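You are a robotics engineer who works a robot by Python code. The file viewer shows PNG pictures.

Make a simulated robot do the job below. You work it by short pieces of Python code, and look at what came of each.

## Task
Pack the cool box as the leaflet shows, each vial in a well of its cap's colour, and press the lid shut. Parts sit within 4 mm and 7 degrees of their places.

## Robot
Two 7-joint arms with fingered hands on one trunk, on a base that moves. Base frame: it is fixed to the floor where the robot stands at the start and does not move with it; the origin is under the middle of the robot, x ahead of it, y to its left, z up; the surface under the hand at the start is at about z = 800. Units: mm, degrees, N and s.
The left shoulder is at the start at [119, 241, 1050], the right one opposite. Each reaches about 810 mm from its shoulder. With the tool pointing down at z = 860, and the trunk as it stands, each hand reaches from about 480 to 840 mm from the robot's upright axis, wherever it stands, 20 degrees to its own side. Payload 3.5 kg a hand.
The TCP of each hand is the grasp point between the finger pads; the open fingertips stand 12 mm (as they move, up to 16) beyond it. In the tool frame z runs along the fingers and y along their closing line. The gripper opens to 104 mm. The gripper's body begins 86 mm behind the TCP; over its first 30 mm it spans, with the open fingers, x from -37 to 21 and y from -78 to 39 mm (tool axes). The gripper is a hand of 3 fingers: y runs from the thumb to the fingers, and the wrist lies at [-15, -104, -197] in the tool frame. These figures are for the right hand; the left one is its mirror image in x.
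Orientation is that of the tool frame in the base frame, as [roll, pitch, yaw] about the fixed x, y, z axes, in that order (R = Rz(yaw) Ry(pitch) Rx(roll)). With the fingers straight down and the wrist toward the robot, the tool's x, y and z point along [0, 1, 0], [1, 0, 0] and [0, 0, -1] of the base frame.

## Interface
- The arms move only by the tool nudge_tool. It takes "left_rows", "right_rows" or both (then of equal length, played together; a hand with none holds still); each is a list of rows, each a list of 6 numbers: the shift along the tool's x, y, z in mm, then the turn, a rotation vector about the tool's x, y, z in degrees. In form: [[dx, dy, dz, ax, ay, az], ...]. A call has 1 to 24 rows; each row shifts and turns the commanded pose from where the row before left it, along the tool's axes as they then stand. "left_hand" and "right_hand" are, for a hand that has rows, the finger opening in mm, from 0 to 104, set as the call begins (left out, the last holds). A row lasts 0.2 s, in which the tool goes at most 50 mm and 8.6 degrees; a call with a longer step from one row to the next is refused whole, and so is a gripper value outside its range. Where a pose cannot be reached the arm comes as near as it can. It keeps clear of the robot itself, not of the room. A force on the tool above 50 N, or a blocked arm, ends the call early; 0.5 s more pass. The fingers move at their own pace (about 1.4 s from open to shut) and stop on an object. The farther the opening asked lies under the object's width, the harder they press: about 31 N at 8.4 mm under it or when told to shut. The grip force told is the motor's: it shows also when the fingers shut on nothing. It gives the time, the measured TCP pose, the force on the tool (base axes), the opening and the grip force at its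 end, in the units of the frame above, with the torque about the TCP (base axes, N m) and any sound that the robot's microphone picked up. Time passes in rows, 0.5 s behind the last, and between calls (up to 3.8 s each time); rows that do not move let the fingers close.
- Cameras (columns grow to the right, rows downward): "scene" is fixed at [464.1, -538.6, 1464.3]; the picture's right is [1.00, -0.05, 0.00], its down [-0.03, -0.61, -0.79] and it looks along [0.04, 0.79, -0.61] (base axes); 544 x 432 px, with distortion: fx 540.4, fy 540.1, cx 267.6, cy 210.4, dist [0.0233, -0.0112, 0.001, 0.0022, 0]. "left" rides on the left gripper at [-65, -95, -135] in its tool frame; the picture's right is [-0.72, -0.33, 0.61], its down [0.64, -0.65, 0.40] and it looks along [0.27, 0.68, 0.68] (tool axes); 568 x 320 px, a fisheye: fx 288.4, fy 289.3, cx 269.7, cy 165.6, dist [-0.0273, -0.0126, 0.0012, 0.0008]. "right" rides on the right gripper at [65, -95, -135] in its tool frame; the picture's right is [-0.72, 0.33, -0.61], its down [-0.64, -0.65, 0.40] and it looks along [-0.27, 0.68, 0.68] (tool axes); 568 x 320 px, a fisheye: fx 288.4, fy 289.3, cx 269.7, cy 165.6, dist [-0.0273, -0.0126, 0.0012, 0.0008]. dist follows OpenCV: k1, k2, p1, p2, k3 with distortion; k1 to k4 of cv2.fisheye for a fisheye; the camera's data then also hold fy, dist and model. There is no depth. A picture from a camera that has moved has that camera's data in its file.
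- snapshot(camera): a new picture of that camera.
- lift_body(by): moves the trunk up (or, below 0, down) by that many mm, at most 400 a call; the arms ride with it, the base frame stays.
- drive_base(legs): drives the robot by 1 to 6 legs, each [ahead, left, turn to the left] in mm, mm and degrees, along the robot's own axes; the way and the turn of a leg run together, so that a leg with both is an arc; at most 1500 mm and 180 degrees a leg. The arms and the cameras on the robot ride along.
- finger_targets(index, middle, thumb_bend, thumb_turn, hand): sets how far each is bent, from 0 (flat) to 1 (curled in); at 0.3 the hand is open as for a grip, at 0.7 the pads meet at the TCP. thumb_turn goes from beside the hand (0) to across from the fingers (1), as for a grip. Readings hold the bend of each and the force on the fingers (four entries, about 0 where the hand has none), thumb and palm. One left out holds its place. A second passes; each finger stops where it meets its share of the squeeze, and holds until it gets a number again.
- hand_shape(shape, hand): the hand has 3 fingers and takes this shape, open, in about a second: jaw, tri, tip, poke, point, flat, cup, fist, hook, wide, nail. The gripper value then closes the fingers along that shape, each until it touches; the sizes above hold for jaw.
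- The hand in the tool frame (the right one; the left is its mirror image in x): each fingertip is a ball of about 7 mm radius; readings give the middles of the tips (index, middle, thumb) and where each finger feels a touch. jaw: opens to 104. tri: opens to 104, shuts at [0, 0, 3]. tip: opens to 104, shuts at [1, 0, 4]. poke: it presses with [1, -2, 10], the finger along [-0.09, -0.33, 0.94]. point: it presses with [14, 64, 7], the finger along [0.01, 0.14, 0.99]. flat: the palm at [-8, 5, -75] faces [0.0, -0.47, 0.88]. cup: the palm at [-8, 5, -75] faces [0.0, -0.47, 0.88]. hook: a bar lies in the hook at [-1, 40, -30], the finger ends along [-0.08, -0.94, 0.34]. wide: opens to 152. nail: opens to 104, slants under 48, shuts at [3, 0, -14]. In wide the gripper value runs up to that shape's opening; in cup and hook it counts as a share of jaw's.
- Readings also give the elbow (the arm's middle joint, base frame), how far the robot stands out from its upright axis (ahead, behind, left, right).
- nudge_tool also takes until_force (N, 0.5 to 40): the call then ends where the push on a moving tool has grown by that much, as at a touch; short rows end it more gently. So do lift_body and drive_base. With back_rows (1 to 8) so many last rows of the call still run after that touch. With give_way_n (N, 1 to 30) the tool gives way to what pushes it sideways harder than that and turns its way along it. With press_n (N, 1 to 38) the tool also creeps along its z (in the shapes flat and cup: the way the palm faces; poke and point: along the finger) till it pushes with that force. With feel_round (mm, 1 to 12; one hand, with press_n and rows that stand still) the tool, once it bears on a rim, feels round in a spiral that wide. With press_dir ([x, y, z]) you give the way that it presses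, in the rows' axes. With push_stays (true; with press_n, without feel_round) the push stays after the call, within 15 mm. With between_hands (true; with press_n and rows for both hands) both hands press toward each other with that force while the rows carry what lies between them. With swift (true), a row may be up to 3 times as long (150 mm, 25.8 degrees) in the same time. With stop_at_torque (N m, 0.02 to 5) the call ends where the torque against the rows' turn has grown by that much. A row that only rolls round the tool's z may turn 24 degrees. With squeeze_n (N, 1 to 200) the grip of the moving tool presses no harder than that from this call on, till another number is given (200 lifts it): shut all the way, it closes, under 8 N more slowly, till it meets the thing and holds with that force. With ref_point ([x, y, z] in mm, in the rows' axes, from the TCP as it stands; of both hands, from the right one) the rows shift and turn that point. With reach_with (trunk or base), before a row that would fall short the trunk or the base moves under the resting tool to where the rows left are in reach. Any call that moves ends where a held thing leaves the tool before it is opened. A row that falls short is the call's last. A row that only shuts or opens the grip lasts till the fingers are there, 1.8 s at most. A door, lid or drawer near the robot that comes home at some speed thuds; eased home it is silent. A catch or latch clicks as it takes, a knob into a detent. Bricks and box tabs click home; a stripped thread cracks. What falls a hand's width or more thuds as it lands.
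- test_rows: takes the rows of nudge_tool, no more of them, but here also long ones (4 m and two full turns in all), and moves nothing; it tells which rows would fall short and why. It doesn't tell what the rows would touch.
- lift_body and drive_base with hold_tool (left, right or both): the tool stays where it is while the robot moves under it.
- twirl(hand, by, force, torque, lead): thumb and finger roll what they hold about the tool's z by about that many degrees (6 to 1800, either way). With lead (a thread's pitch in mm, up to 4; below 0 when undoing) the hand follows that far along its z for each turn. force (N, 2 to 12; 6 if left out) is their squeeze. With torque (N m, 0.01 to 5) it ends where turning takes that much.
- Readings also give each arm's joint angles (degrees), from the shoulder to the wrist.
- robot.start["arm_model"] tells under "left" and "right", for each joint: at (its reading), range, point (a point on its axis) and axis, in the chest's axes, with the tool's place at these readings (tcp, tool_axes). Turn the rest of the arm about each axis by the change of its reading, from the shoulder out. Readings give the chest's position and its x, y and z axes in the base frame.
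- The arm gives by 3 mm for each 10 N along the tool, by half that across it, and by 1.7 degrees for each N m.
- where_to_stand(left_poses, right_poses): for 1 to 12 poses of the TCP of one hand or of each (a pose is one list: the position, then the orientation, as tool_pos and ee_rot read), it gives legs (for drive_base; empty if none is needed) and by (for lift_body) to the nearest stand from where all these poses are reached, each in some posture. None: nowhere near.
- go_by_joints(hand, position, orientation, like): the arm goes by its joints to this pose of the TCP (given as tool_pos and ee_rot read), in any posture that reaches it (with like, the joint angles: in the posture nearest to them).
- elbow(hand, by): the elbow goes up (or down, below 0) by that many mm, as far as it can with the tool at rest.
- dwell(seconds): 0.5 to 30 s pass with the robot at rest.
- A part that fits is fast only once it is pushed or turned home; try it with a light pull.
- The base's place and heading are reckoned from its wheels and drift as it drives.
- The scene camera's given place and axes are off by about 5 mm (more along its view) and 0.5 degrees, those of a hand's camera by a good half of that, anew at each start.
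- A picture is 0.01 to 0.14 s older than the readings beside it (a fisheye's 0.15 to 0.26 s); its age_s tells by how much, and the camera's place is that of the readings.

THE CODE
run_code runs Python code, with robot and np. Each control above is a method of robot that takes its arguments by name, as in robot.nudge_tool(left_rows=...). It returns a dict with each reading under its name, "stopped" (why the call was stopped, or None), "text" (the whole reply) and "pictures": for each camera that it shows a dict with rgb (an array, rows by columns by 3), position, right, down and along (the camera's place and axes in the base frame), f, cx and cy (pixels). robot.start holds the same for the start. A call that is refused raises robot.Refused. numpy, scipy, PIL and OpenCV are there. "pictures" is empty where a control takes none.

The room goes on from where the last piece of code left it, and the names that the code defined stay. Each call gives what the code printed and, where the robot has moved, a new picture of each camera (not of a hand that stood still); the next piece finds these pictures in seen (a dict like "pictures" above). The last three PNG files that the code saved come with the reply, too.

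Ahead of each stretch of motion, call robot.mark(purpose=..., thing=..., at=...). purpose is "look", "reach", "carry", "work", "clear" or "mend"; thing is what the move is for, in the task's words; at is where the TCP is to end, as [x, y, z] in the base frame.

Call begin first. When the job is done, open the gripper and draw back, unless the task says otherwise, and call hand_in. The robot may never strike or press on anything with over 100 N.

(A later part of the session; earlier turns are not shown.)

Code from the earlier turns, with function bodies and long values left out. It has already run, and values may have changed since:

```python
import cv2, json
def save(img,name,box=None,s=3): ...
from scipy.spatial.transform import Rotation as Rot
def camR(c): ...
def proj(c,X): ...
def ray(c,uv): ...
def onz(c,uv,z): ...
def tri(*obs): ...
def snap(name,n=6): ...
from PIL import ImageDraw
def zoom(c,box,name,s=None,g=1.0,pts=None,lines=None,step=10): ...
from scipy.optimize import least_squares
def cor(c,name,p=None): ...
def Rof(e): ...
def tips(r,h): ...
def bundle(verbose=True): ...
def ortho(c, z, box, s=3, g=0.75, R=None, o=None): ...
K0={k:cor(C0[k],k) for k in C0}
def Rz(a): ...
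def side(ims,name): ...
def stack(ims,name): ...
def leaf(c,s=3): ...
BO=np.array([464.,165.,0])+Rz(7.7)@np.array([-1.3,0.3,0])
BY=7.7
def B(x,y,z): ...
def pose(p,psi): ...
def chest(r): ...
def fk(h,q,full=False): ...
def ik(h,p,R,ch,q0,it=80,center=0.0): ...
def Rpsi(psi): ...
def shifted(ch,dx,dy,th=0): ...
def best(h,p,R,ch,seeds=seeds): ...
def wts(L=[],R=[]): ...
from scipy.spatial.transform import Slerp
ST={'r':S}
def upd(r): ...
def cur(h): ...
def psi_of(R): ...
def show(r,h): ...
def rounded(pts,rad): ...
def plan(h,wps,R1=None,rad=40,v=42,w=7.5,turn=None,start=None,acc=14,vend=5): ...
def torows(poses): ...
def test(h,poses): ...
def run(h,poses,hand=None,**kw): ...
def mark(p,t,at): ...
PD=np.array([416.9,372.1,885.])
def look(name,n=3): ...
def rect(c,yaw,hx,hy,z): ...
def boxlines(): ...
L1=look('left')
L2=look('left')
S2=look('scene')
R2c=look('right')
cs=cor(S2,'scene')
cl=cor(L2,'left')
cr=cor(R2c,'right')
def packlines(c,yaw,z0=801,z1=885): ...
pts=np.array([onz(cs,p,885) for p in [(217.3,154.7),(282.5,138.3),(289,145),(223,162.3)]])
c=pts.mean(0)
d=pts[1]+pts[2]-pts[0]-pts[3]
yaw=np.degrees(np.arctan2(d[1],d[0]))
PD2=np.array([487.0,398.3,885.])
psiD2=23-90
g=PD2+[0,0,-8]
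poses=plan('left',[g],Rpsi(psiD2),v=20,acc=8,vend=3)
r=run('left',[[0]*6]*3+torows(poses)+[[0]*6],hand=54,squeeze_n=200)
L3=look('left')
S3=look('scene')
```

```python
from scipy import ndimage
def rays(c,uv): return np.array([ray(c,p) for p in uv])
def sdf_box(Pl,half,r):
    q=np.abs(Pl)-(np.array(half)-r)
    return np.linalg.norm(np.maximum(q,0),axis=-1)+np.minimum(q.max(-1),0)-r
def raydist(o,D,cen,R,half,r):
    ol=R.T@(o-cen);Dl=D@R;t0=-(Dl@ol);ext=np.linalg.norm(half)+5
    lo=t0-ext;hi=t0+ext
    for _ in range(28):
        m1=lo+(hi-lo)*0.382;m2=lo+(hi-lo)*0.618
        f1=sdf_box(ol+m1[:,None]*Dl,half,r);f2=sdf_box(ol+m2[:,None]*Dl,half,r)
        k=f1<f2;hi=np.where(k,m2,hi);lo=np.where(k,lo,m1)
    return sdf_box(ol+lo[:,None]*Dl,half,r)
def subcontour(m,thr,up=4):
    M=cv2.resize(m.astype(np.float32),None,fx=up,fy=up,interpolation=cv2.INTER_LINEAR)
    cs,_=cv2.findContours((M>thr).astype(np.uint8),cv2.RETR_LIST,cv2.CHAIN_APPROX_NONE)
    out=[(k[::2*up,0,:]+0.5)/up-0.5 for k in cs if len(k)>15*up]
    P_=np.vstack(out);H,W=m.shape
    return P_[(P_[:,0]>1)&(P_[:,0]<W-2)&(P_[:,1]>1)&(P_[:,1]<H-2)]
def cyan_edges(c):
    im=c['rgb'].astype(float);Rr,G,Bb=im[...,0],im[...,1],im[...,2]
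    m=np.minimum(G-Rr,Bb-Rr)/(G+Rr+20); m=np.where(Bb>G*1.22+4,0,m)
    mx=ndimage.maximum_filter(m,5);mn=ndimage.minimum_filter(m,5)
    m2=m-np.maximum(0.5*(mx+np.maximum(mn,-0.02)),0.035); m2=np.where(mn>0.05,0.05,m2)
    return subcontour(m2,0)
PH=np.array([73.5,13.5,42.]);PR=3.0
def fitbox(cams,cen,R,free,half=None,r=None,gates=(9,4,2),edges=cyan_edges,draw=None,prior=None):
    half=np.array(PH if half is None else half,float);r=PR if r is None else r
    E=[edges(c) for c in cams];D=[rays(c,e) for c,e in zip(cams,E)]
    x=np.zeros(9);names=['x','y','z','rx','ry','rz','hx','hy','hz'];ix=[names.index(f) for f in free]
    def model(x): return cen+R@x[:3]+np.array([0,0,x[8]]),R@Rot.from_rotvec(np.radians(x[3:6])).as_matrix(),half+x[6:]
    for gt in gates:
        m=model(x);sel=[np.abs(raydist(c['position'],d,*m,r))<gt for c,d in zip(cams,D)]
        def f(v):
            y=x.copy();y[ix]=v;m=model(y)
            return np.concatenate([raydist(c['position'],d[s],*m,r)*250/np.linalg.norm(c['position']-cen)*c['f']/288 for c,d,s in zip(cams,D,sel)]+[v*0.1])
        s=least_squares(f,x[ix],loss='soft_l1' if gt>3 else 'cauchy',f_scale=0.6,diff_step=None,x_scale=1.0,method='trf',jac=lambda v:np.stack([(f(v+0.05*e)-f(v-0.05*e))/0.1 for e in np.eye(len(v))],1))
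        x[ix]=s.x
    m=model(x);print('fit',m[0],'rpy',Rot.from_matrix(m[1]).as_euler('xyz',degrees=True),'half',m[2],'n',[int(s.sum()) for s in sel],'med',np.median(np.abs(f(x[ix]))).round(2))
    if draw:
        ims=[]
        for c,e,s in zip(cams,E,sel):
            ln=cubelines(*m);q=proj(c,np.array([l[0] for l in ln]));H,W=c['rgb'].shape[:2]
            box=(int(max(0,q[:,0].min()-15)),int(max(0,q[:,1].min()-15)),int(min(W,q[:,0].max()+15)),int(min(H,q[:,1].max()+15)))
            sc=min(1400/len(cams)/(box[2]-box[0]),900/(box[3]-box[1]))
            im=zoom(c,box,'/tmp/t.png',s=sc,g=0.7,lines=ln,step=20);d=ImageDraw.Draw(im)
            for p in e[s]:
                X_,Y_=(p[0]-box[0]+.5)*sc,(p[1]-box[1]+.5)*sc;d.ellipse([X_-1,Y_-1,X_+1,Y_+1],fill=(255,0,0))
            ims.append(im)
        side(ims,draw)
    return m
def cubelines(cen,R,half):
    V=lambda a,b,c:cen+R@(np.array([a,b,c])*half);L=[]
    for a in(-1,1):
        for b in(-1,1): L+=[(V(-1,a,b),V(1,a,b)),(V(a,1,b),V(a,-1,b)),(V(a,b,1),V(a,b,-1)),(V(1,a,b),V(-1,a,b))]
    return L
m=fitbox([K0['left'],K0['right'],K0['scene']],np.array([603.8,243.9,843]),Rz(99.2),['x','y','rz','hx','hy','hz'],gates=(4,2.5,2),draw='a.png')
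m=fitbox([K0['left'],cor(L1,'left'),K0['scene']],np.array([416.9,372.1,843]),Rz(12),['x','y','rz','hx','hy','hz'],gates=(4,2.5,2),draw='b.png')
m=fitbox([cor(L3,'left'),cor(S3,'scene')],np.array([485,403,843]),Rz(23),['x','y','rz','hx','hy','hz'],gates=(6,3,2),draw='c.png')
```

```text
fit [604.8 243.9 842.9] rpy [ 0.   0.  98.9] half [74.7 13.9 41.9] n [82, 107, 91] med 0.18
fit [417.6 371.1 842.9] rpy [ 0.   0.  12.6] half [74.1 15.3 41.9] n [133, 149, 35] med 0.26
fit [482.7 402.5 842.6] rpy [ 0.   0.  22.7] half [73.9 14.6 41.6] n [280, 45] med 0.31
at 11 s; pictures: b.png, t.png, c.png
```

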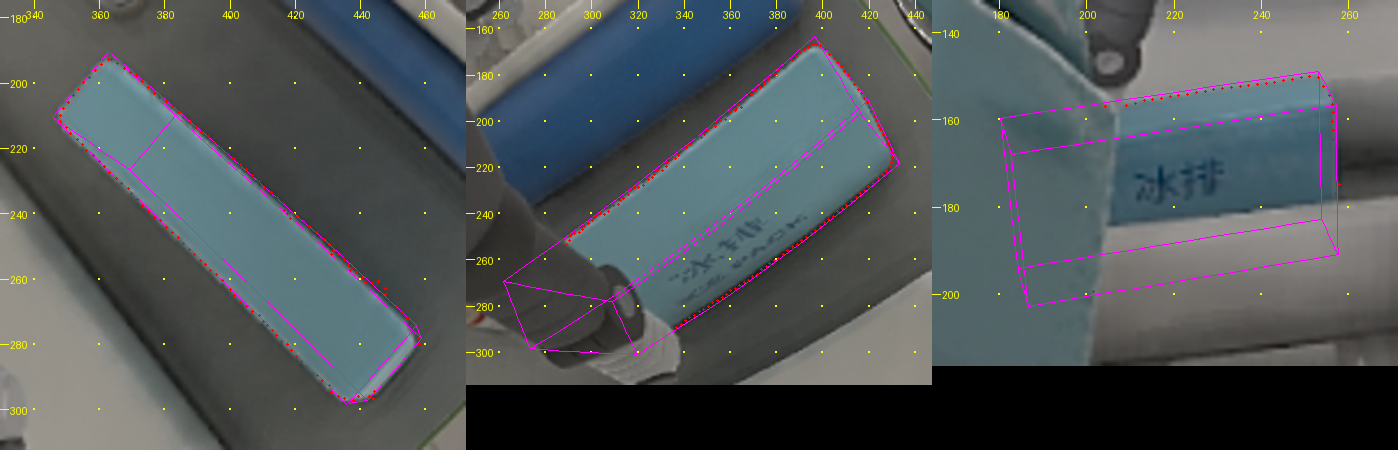

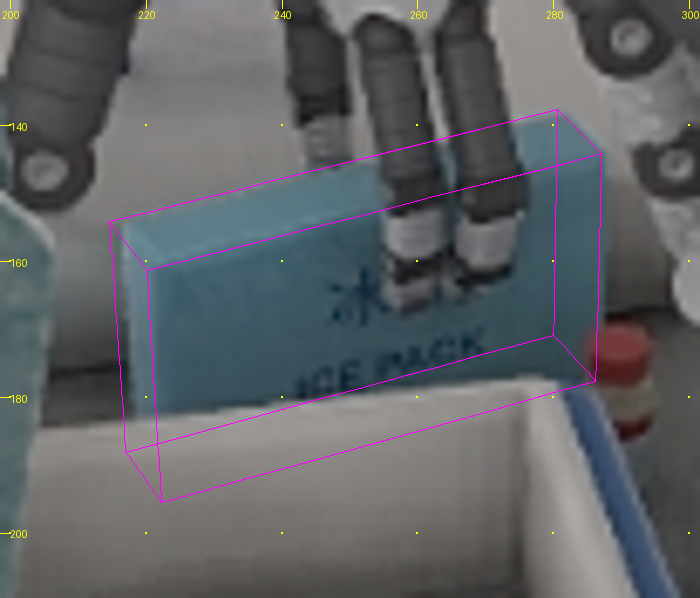

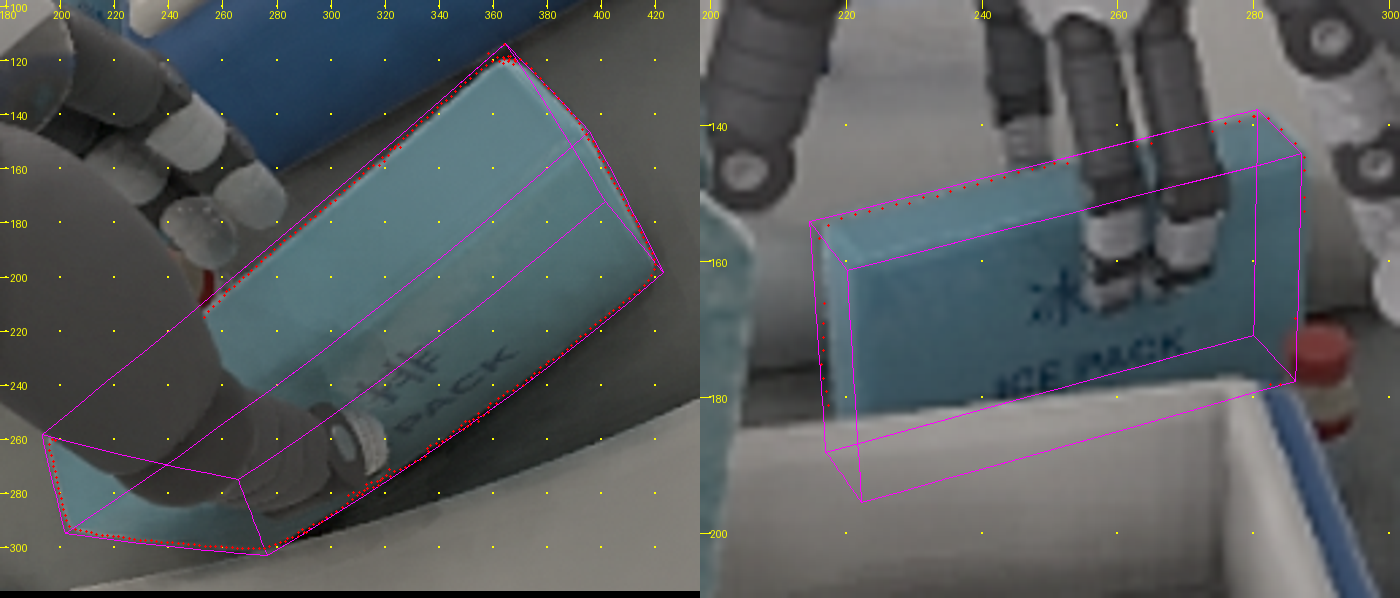

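```python
PH=np.array([74,14.2,42.])
r=run('left',[[-2.2,-1.9,0,0,0,0],[-2.2,-1.9,0,0,0,0]],hand=36)
r=run('left',[[0]*6],hand=22)
print(r['left_bend'],r.get('left_touch'))
L4=look('left');p,R=cur('left')
m=fitbox([cor(L4,'left')],np.array([483.5,402.7,843]),Rz(22.7),['x','y','rz','rx'],gates=(6,3,2),draw='c.png')
print(R.T@(m[0]-p))
```

```text
t=11.5 stop=None left p=[482.9 401.2 877.1] psi=-67.4 rot=[-179.8, 0.2, 22.6] F=[0.2, 0.3, 0.6] T=[-0.01, -0.01, 0.03] w=39.3 gf=0.0
   tips [[-5.9, 25.1, 4.3], [11.1, 24.7, 3.9], [-0.4, -27.5, 2.3]] ff [0.0, 0.0, 0.1, 0.1, 0.1, 0.0] q [54.5, 77.8, -25.8, 96.7, 111.7, -82.5, -53.4] elbow [187.7, 533.6, 1007.4] chest [98.9, -0.5, 1058.6] base [0.0, -0.7, 0.0]
   >> left joints allow a turn about the tool's z of: [130.0, -120.0]
t=12.6 stop=None left p=[482.9 401.1 876.8] psi=-67.4 rot=[-179.8, 0.3, 22.6] F=[-0.3, 0.1, 0.5] T=[0.03, -0.03, -0.02] w=23.7 gf=16.6
   tips [[-6.2, 18.1, 4.3], [10.5, 19.0, 3.0], [0.2, -19.5, 3.2]] ff [14.9, 8.0, 0.0, 0.1, 23.2, 0.1] q [54.5, 77.8, -25.8, 96.6, 111.7, -82.5, -53.4] elbow [187.7, 533.6, 1007.4] chest [98.9, -0.5, 1058.6] base [0.0, -0.7, 0.0]
   >> left joints allow a turn about the tool's z of: [130.0, -120.0]
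[0.62, 0.61, 0.59, 1.0] [[-5.3, 14.0, 3.7], [9.9, 14.2, 3.4], [-0.1, -15.8, 2.6]]
fit [483.4 401.9 843. ] rpy [ 1.3 -0.  23.4] half [74.  14.2 42. ] n [260] med 0.33
[ 1.  -0.4 33.8]
at 13 s; pictures: scene, left, t.png, c.png
```

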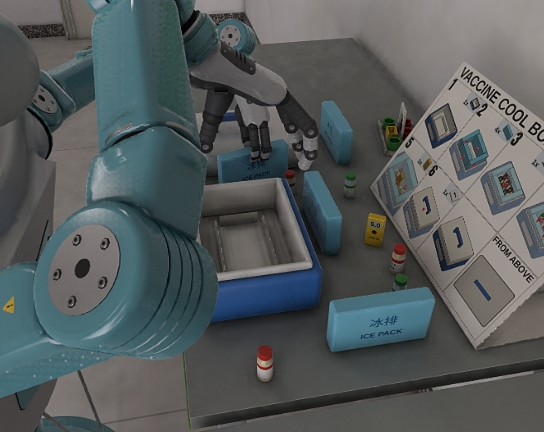

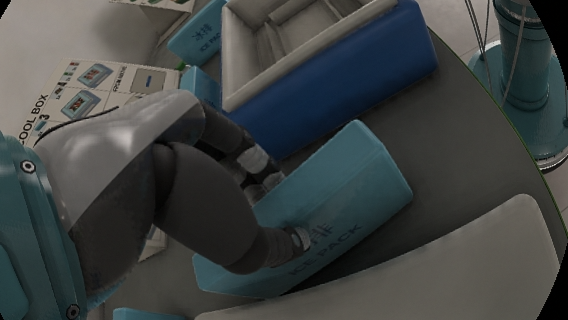

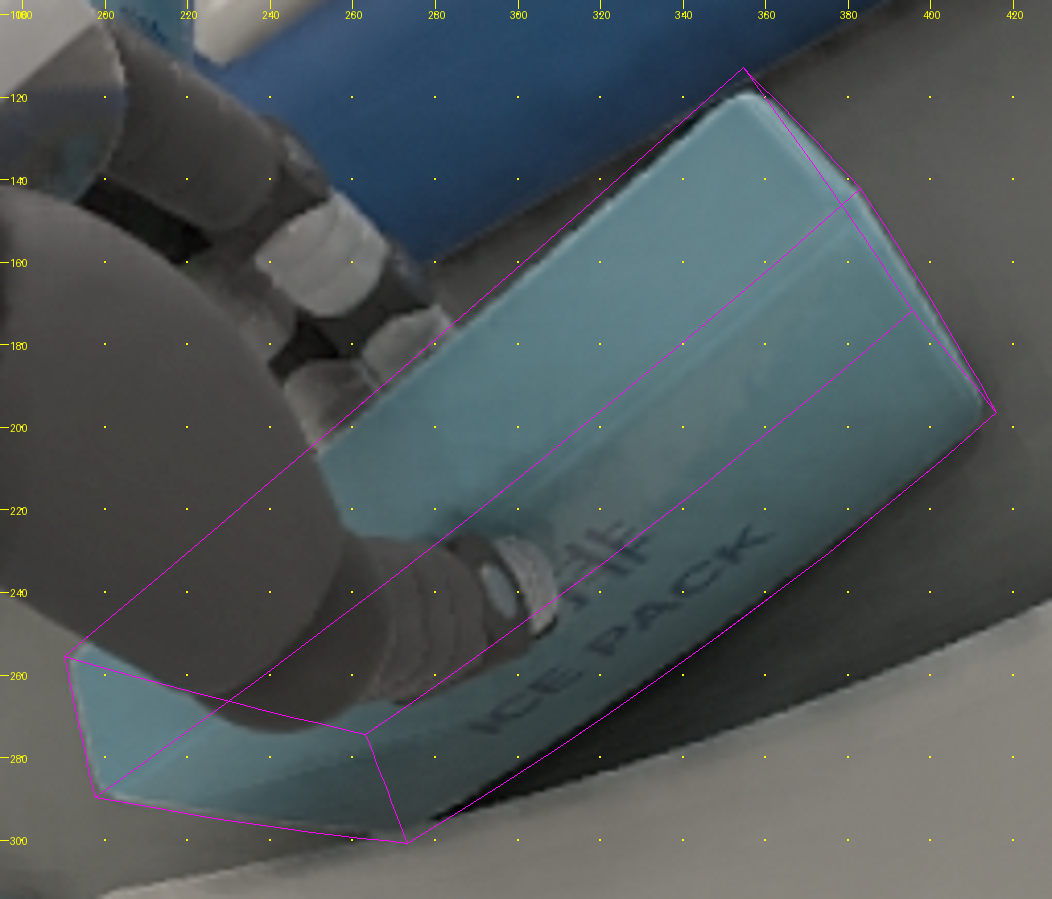

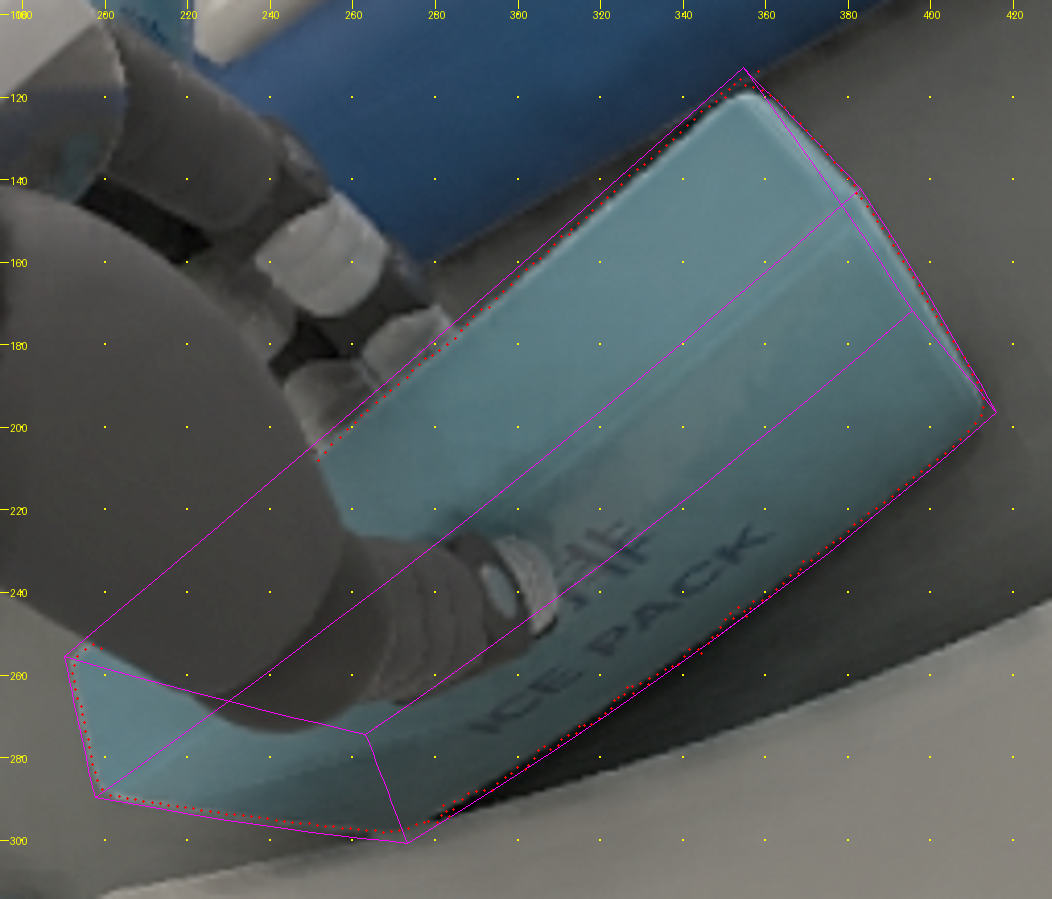

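```python
p,R=cur('left')
inh=(R.T@(m[0]-p),R.T@m[1])
tgt=B(0,93.5,0)-Rpsi(BY-90.5)@np.array([inh[0][0],0,0]);tgt[2]=975
mark('carry','ice pack',[tgt[0],tgt[1],899])
poses=plan('left',[p+[0,0,112],[tgt[0],tgt[1],990],tgt],Rpsi(BY-90.5),rad=[0,45,14],v=32,acc=9,turn=(1,2),vend=3)
test('left',poses)
r=run('left',torows(poses)+[[0]*6]*2)
L5=look('left');R5=look('right');S5=look('scene');p,R=cur('left')
m=fitbox([cor(L5,'left')],p+R@inh[0],R@inh[1],['x','y','z','rz','rx','ry'],gates=(6,3,2),draw='a.png')
def inbox(p): return Rz(BY).T@(np.array(p)-BO)
print(inbox(m[0]),r['left_mean force'])
zoom(cor(R5,'right'),(0,0,200,320),'b.png',g=0.7,lines=boxlines()+cubelines(*m))
zoom(cor(S5,'scene'),(190,90,330,290),'c.png',g=0.7,lines=boxlines()+cubelines(*m))
```

```text
12 rows: every row is in reach
left fingertips at the last pose, as now bent (base frame): [[444.0, 239.0, 971.0], [460.0, 240.0, 972.0], [445.0, 278.0, 972.0]]
t=15.5 stop=None left p=[449.3 258.7 974.2] psi=-82.6 rot=[179.8, 0.0, 7.4] F=[0.3, 0.1, -3.1] T=[-0.02, 0.01, -0.01] w=24.8 gf=10.7
   tips [[-6.2, 18.1, 4.3], [10.8, 19.2, 3.6], [0.4, -21.4, 2.9]] ff [6.0, 3.0, 0.0, 0.0, 9.1, 0.1] q [77.7, 59.9, -28.4, 111.7, 111.9, -97.5, -29.4] elbow [273.1, 495.2, 996.6] chest [99.2, -0.5, 1056.9] base [0.0, -0.7, 0.0]
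   >> left joints allow a turn about the tool's z of: [140.0, -210.0]
fit [450.9 257.8 939.7] rpy [-0.8  2.8  8.1] half [74.  14.2 42. ] n [202] med 0.15
[  0.8  93.5 939.7] [-0.62, -0.05, -3.51]
at 16 s; pictures: scene, left, a.png, b.png, c.png
```

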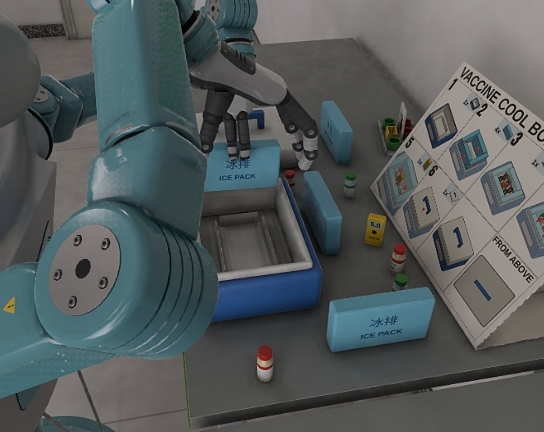

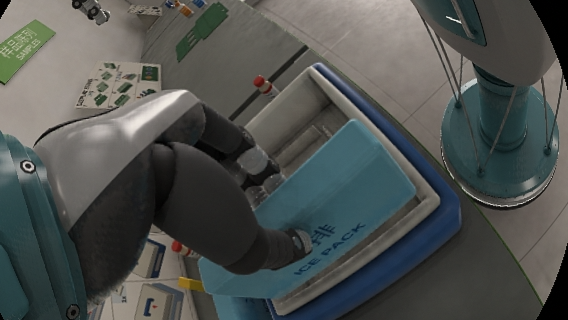

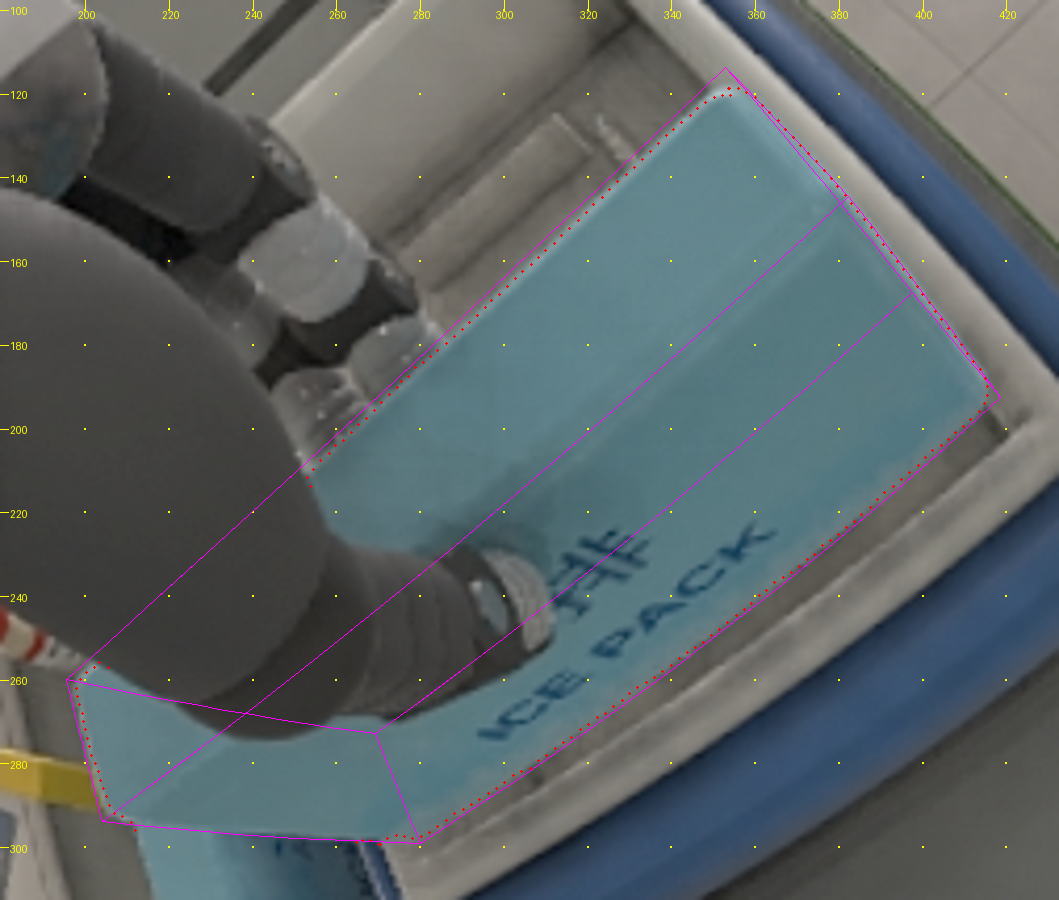

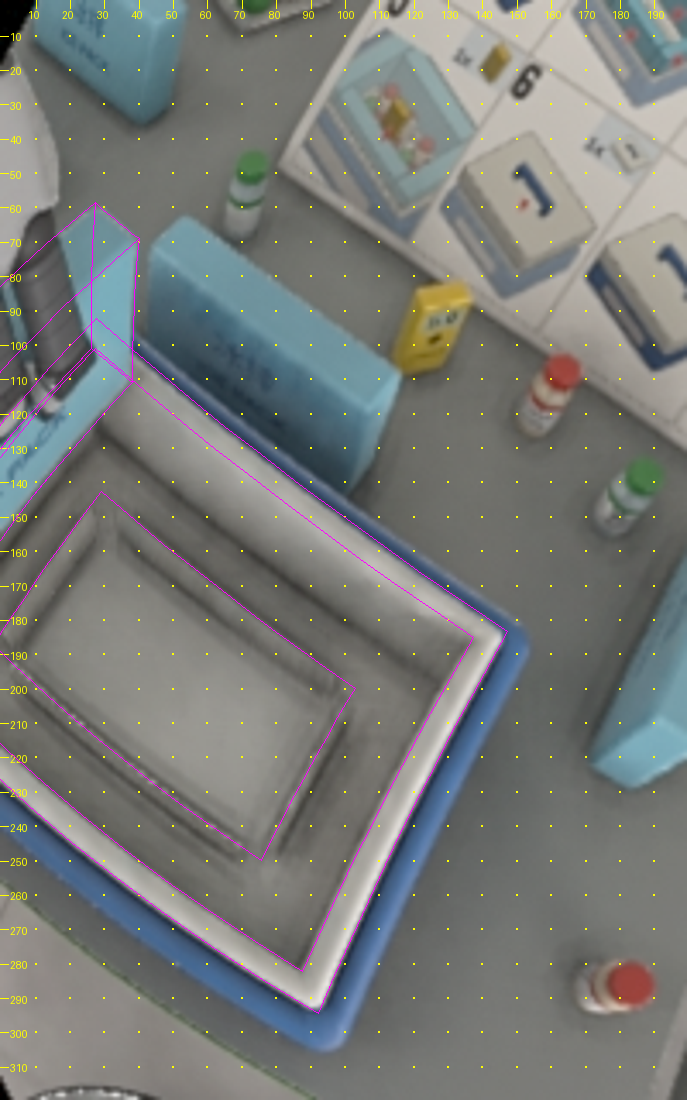

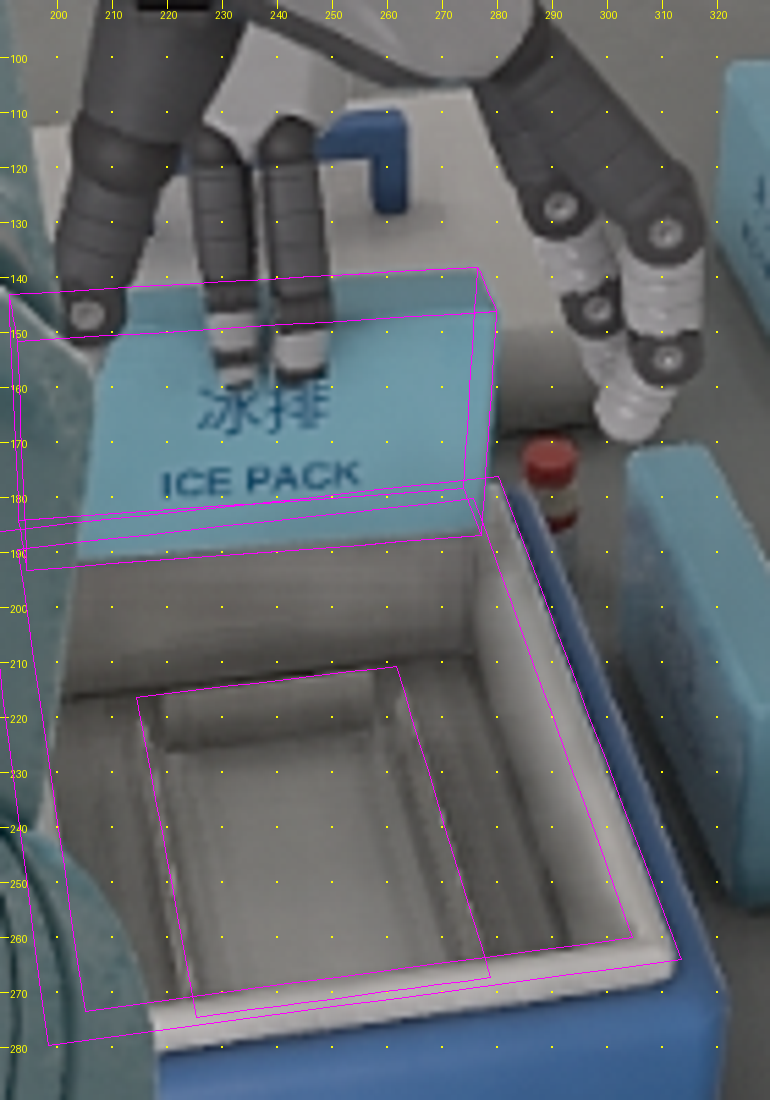

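```python
mD=m
zoom(cor(L5,'left'),(230,50,470,320),'a.png',g=0.7,lines=boxlines())
ortho(cor(L5,'left'),888,(-105,105,-140,140),4,R=Rz(BY),o=BO).save('b.png')
```

```text
at 16 s; pictures: a.png, b.png
```

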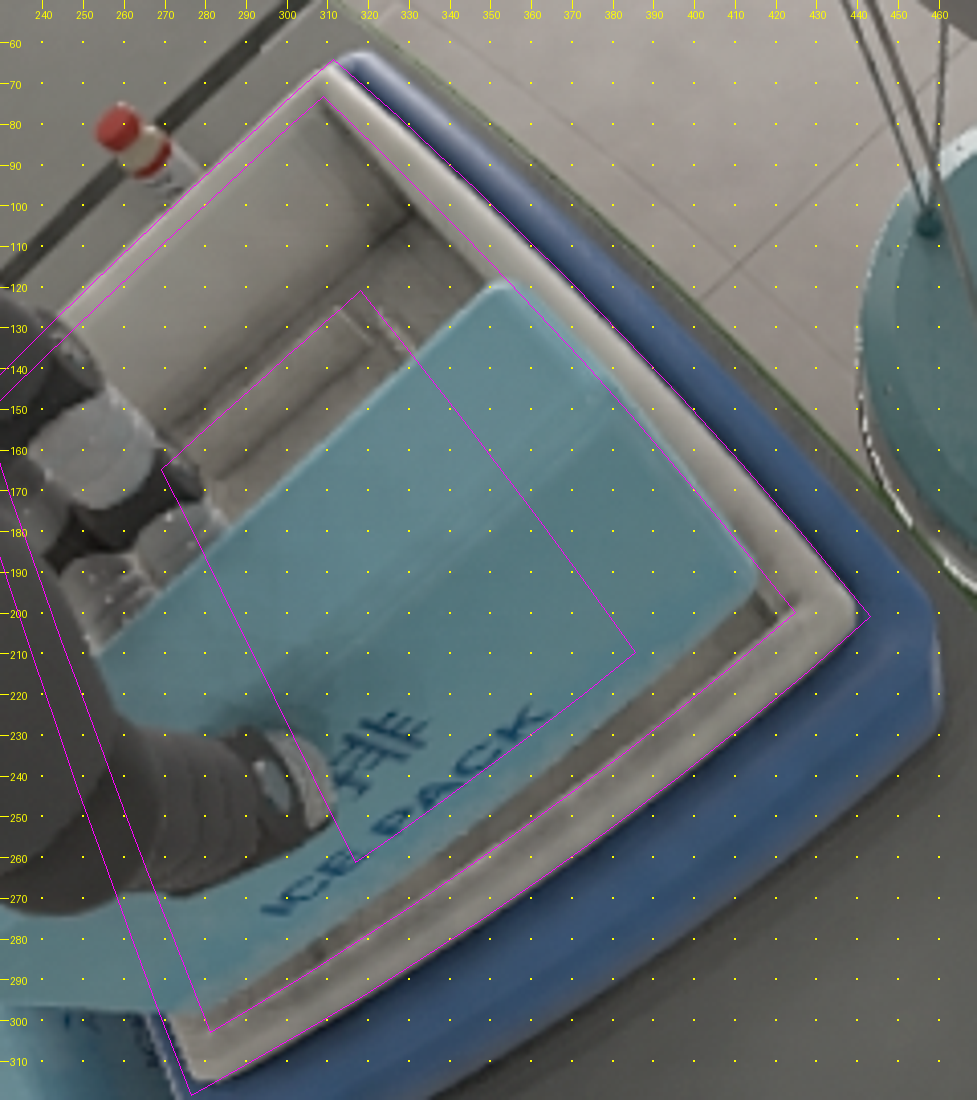

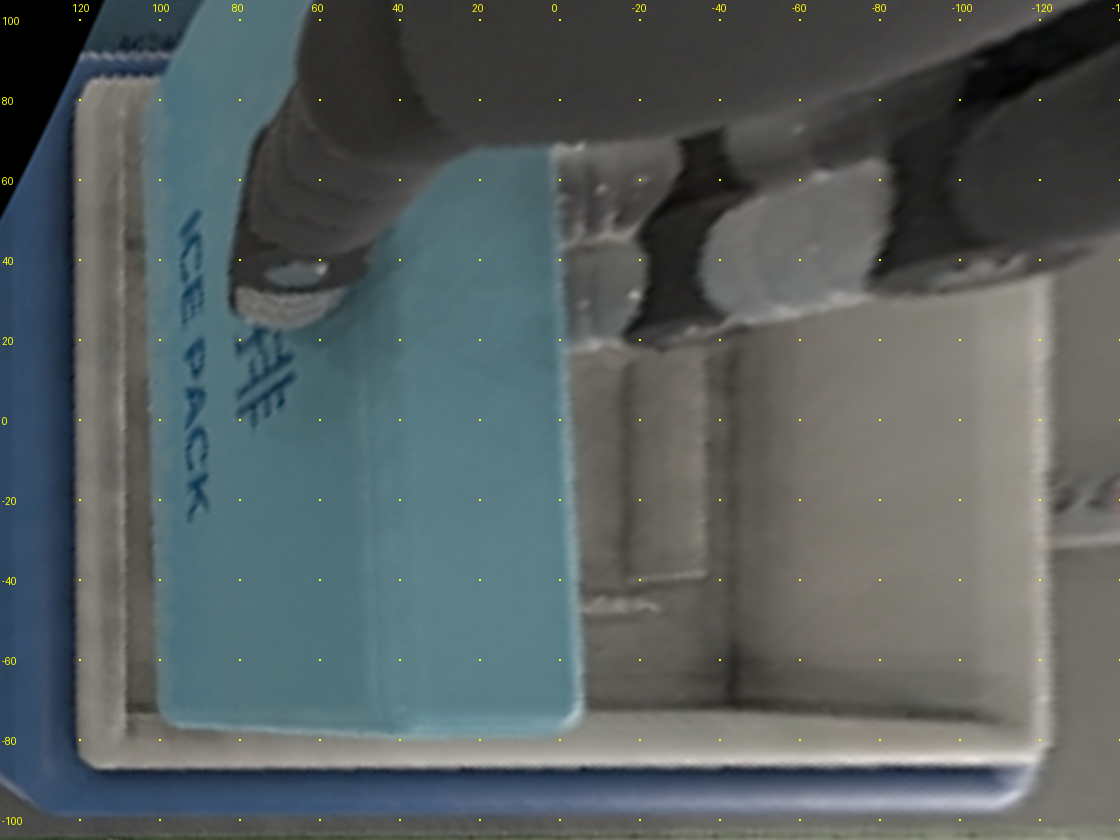

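```python
def toolfor(h,m,cen,Rd):
    p,R=cur(h);dR=Rd@m[1].T
    return cen+dR@(p-m[0]),dR@R
pt,Rt=toolfor('left',mD,B(0,94.0,937),Rz(BY))
print(pt,cur('left')[0])
poses=[cur('left')]
p0,R0=poses[0]
sl=Slerp([0,1],Rot.from_matrix([R0,Rt]))
for t in(0.5,1): poses.append((p0+(pt-p0)*t,sl(t).as_matrix()))
for dz in np.r_[np.arange(5,76,5),78]: poses.append((pt-[0,0,dz],Rt))
r=run('left',poses,until_force=6)
L6=look('left');R6=look('right');S6=look('scene');p,R=cur('left')
m=fitbox([cor(L6,'left'),cor(R6,'right'),cor(S6,'scene')],p+(mD[0]-p0),Rz(BY),['x','y','z','rz','rx','ry'],gates=(6,3,2),draw='a.png');print(inbox(m[0]))
```

```text
[446.8 258.5 971.4] [449.3 258.7 974.2]
t=19.6 stop=stopped in row 18 (left hand): the force on the tool changed by as much as was asked; the commanded pose now lies on the row's line, as far along as the tool got left p=[447.9 257.1 900.7] psi=-83.2 rot=[-179.1, -3.0, 6.8] F=[0.3, -0.4, -2.8] T=[0.01, 0.03, -0.03] w=25.4 gf=10.3
   tips [[-6.5, 18.8, 4.4], [10.8, 19.2, 3.6], [0.3, -20.3, 4.3]] ff [7.4, 3.6, 0.0, 0.0, 11.7, 0.1] q [63.2, 64.9, -27.9, 118.9, 105.1, -86.5, -36.5] elbow [239.8, 509.0, 976.7] chest [99.1, -0.6, 1056.9] base [0.0, -0.7, 0.0]
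   >> left joints allow a turn about the tool's z of: [160.0, -60.0]
   >> stopped in row 18 (left hand): the force on the tool changed by as much as was asked; the commanded pose now lies on the row's line, as far along as the tool got
fit [450.2 255.5 868. ] rpy [-8.4 -0.   7.4] half [74.  14.2 42. ] n [159, 14, 46] med 0.32
[ -0.3  91.2 868. ]
at 20 s; pictures: scene, left, t.png, a.png
```

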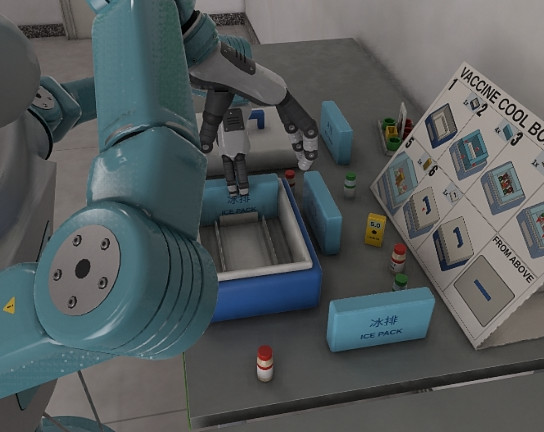

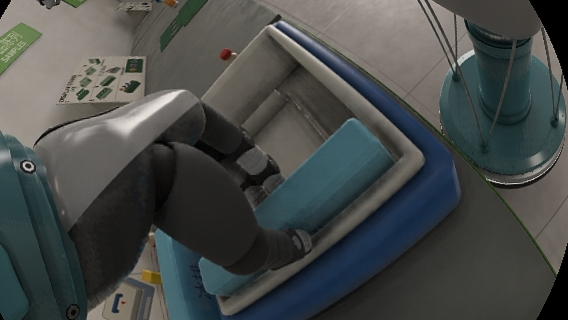

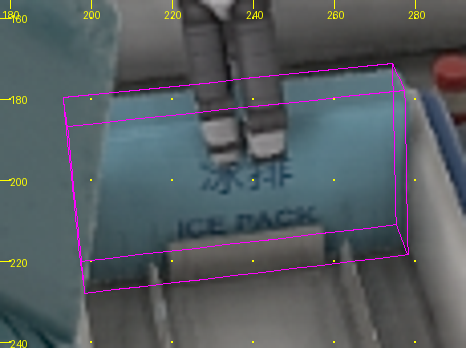

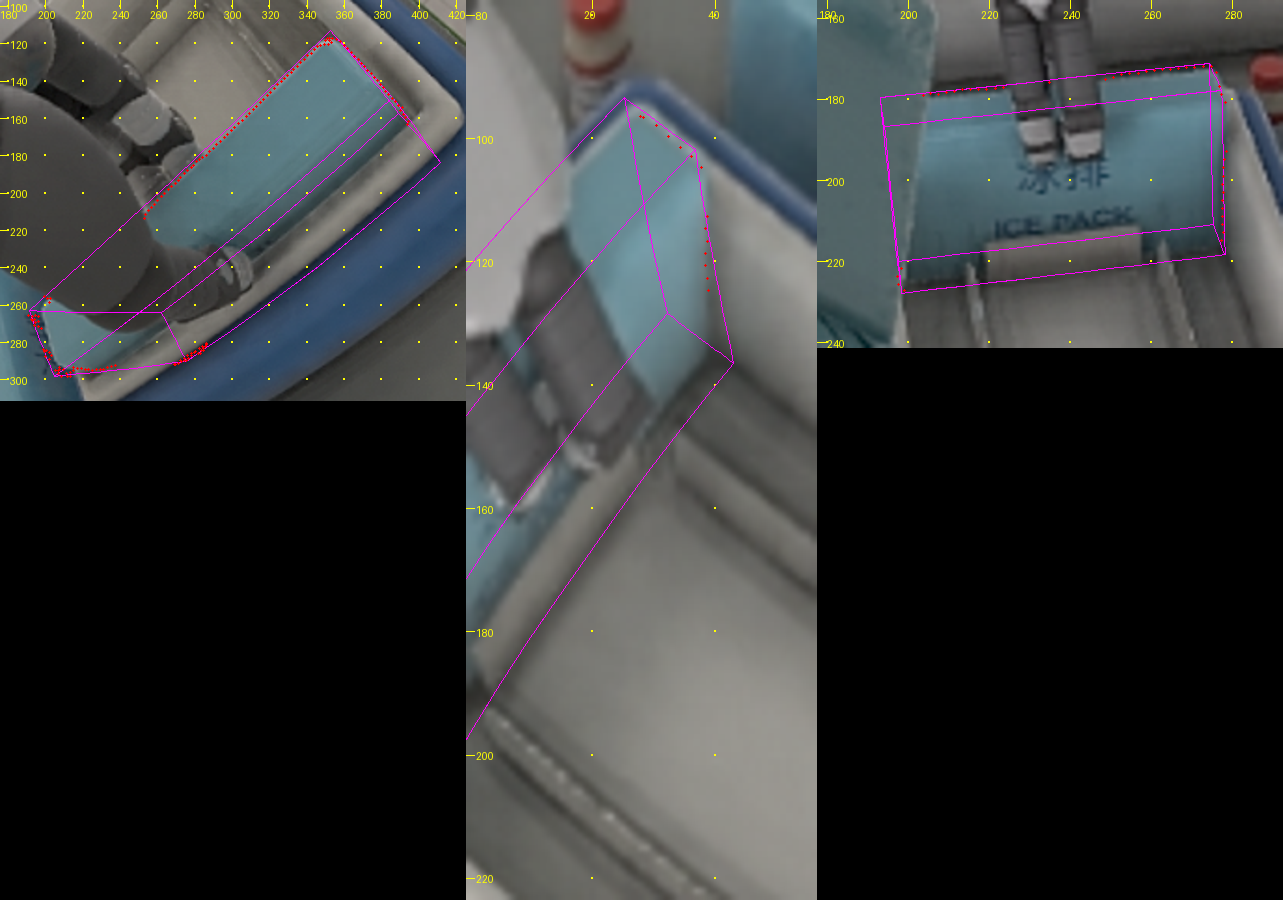

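```python
p,R=cur('left')
mark('clear','ice pack',p+[0,0,30])
r=run('left',[[0,0,1.2,0,0,0]])
r=run('left',[[0]*6],hand=46)
PA=np.array([604.8,243.9,878.]);psiA=8.9
mark('reach','ice pack',PA)
p,R=cur('left')
poses=plan('left',[p+[0,0,42],PA+[0,0,55],PA],Rpsi(psiA),rad=[0,18,25],v=36,acc=10,turn=(1,2),vend=3,w=8)
test('left',poses)
print(len(poses))
r=run('left',poses,hand=48)
L7=look('left');R7=look('right');S7=look('scene');p,R=cur('left')
m=fitbox([cor(L7,'left')],np.array([604.8,243.9,843]),Rz(98.9),['x','y','rz'],gates=(5,3,2),draw='a.png');print(R.T@(m[0]-p))
zoom(cor(S7,'scene'),(190,140,350,290),'b.png',g=0.7,lines=boxlines()+cubelines(B(0,94.5,864.5),Rz(BY),PH))
zoom(cor(R7,'right'),(0,60,160,220),'c.png',g=0.7,lines=boxlines()+cubelines(B(0,94.5,864.5),Rz(BY),PH))
```

```text
t=20.3 stop=None left p=[447.4 257.  900.8] psi=-83.2 rot=[-179.1, -3.0, 6.8] F=[0.4, -1.2, 0.0] T=[0.03, 0.01, -0.02] w=24.0 gf=9.2
   tips [[-6.3, 17.6, 4.4], [10.8, 19.2, 3.6], [0.3, -20.3, 4.3]] ff [8.3, 4.2, 0.0, 0.1, 15.1, 0.0] q [63.1, 65.0, -27.8, 119.1, 105.1, -86.4, -36.5] elbow [234.3, 510.6, 976.3] chest [99.2, -0.7, 1056.9] base [0.0, -0.7, 0.0]
   >> left joints allow a turn about the tool's z of: [160.0, -60.0]
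t=21.6 stop=None left p=[447.6 256.1 899.1] psi=-83.2 rot=[-179.1, -3.0, 6.8] F=[1.0, 0.1, -0.1] T=[0.03, 0.03, -0.03] w=44.7 gf=0.2
   tips [[-6.3, 30.0, 4.0], [10.9, 30.3, 4.0], [0.3, -32.3, 2.8]] ff [0.0, 0.0, 0.0, 0.0, 0.0, 0.0] q [62.8, 65.1, -27.8, 119.1, 105.1, -86.2, -36.7] elbow [239.7, 508.0, 978.0] chest [99.0, -0.6, 1056.9] base [0.0, -0.7, 0.0]
   >> left joints allow a turn about the tool's z of: [160.0, -60.0]
18 rows: every row is in reach
left fingertips at the last pose, as now bent (base frame): [[634.0, 244.0, 875.0], [632.0, 261.0, 875.0], [572.0, 240.0, 876.0]]
19
t=25.7 stop=None left p=[603.9 245.  877.8] psi=9.0 rot=[-180.0, 0.0, 99.0] F=[0.3, -0.7, 0.6] T=[0.0, 0.0, -0.02] w=48.0 gf=0.1
   tips [[-6.3, 30.0, 4.0], [12.8, 30.7, 4.0], [0.3, -32.3, 2.8]] ff [0.0, 0.0, 0.0, 0.0, 0.1, 0.1] q [78.1, 44.6, -48.8, 109.8, 44.3, -96.0, 54.9] elbow [329.6, 437.3, 963.4] chest [99.0, -0.6, 1057.0] base [0.0, -0.7, 0.0]
   >> left joints allow a turn about the tool's z of: [140.0, -140.0]
fit [602.8 242.5 843. ] rpy [ 0.   0.  98.8] half [74.  14.2 42. ] n [242] med 0.17
[-2.3 -1.5 34.8]
at 26 s; pictures: scene, left, a.png, b.png, c.png
```

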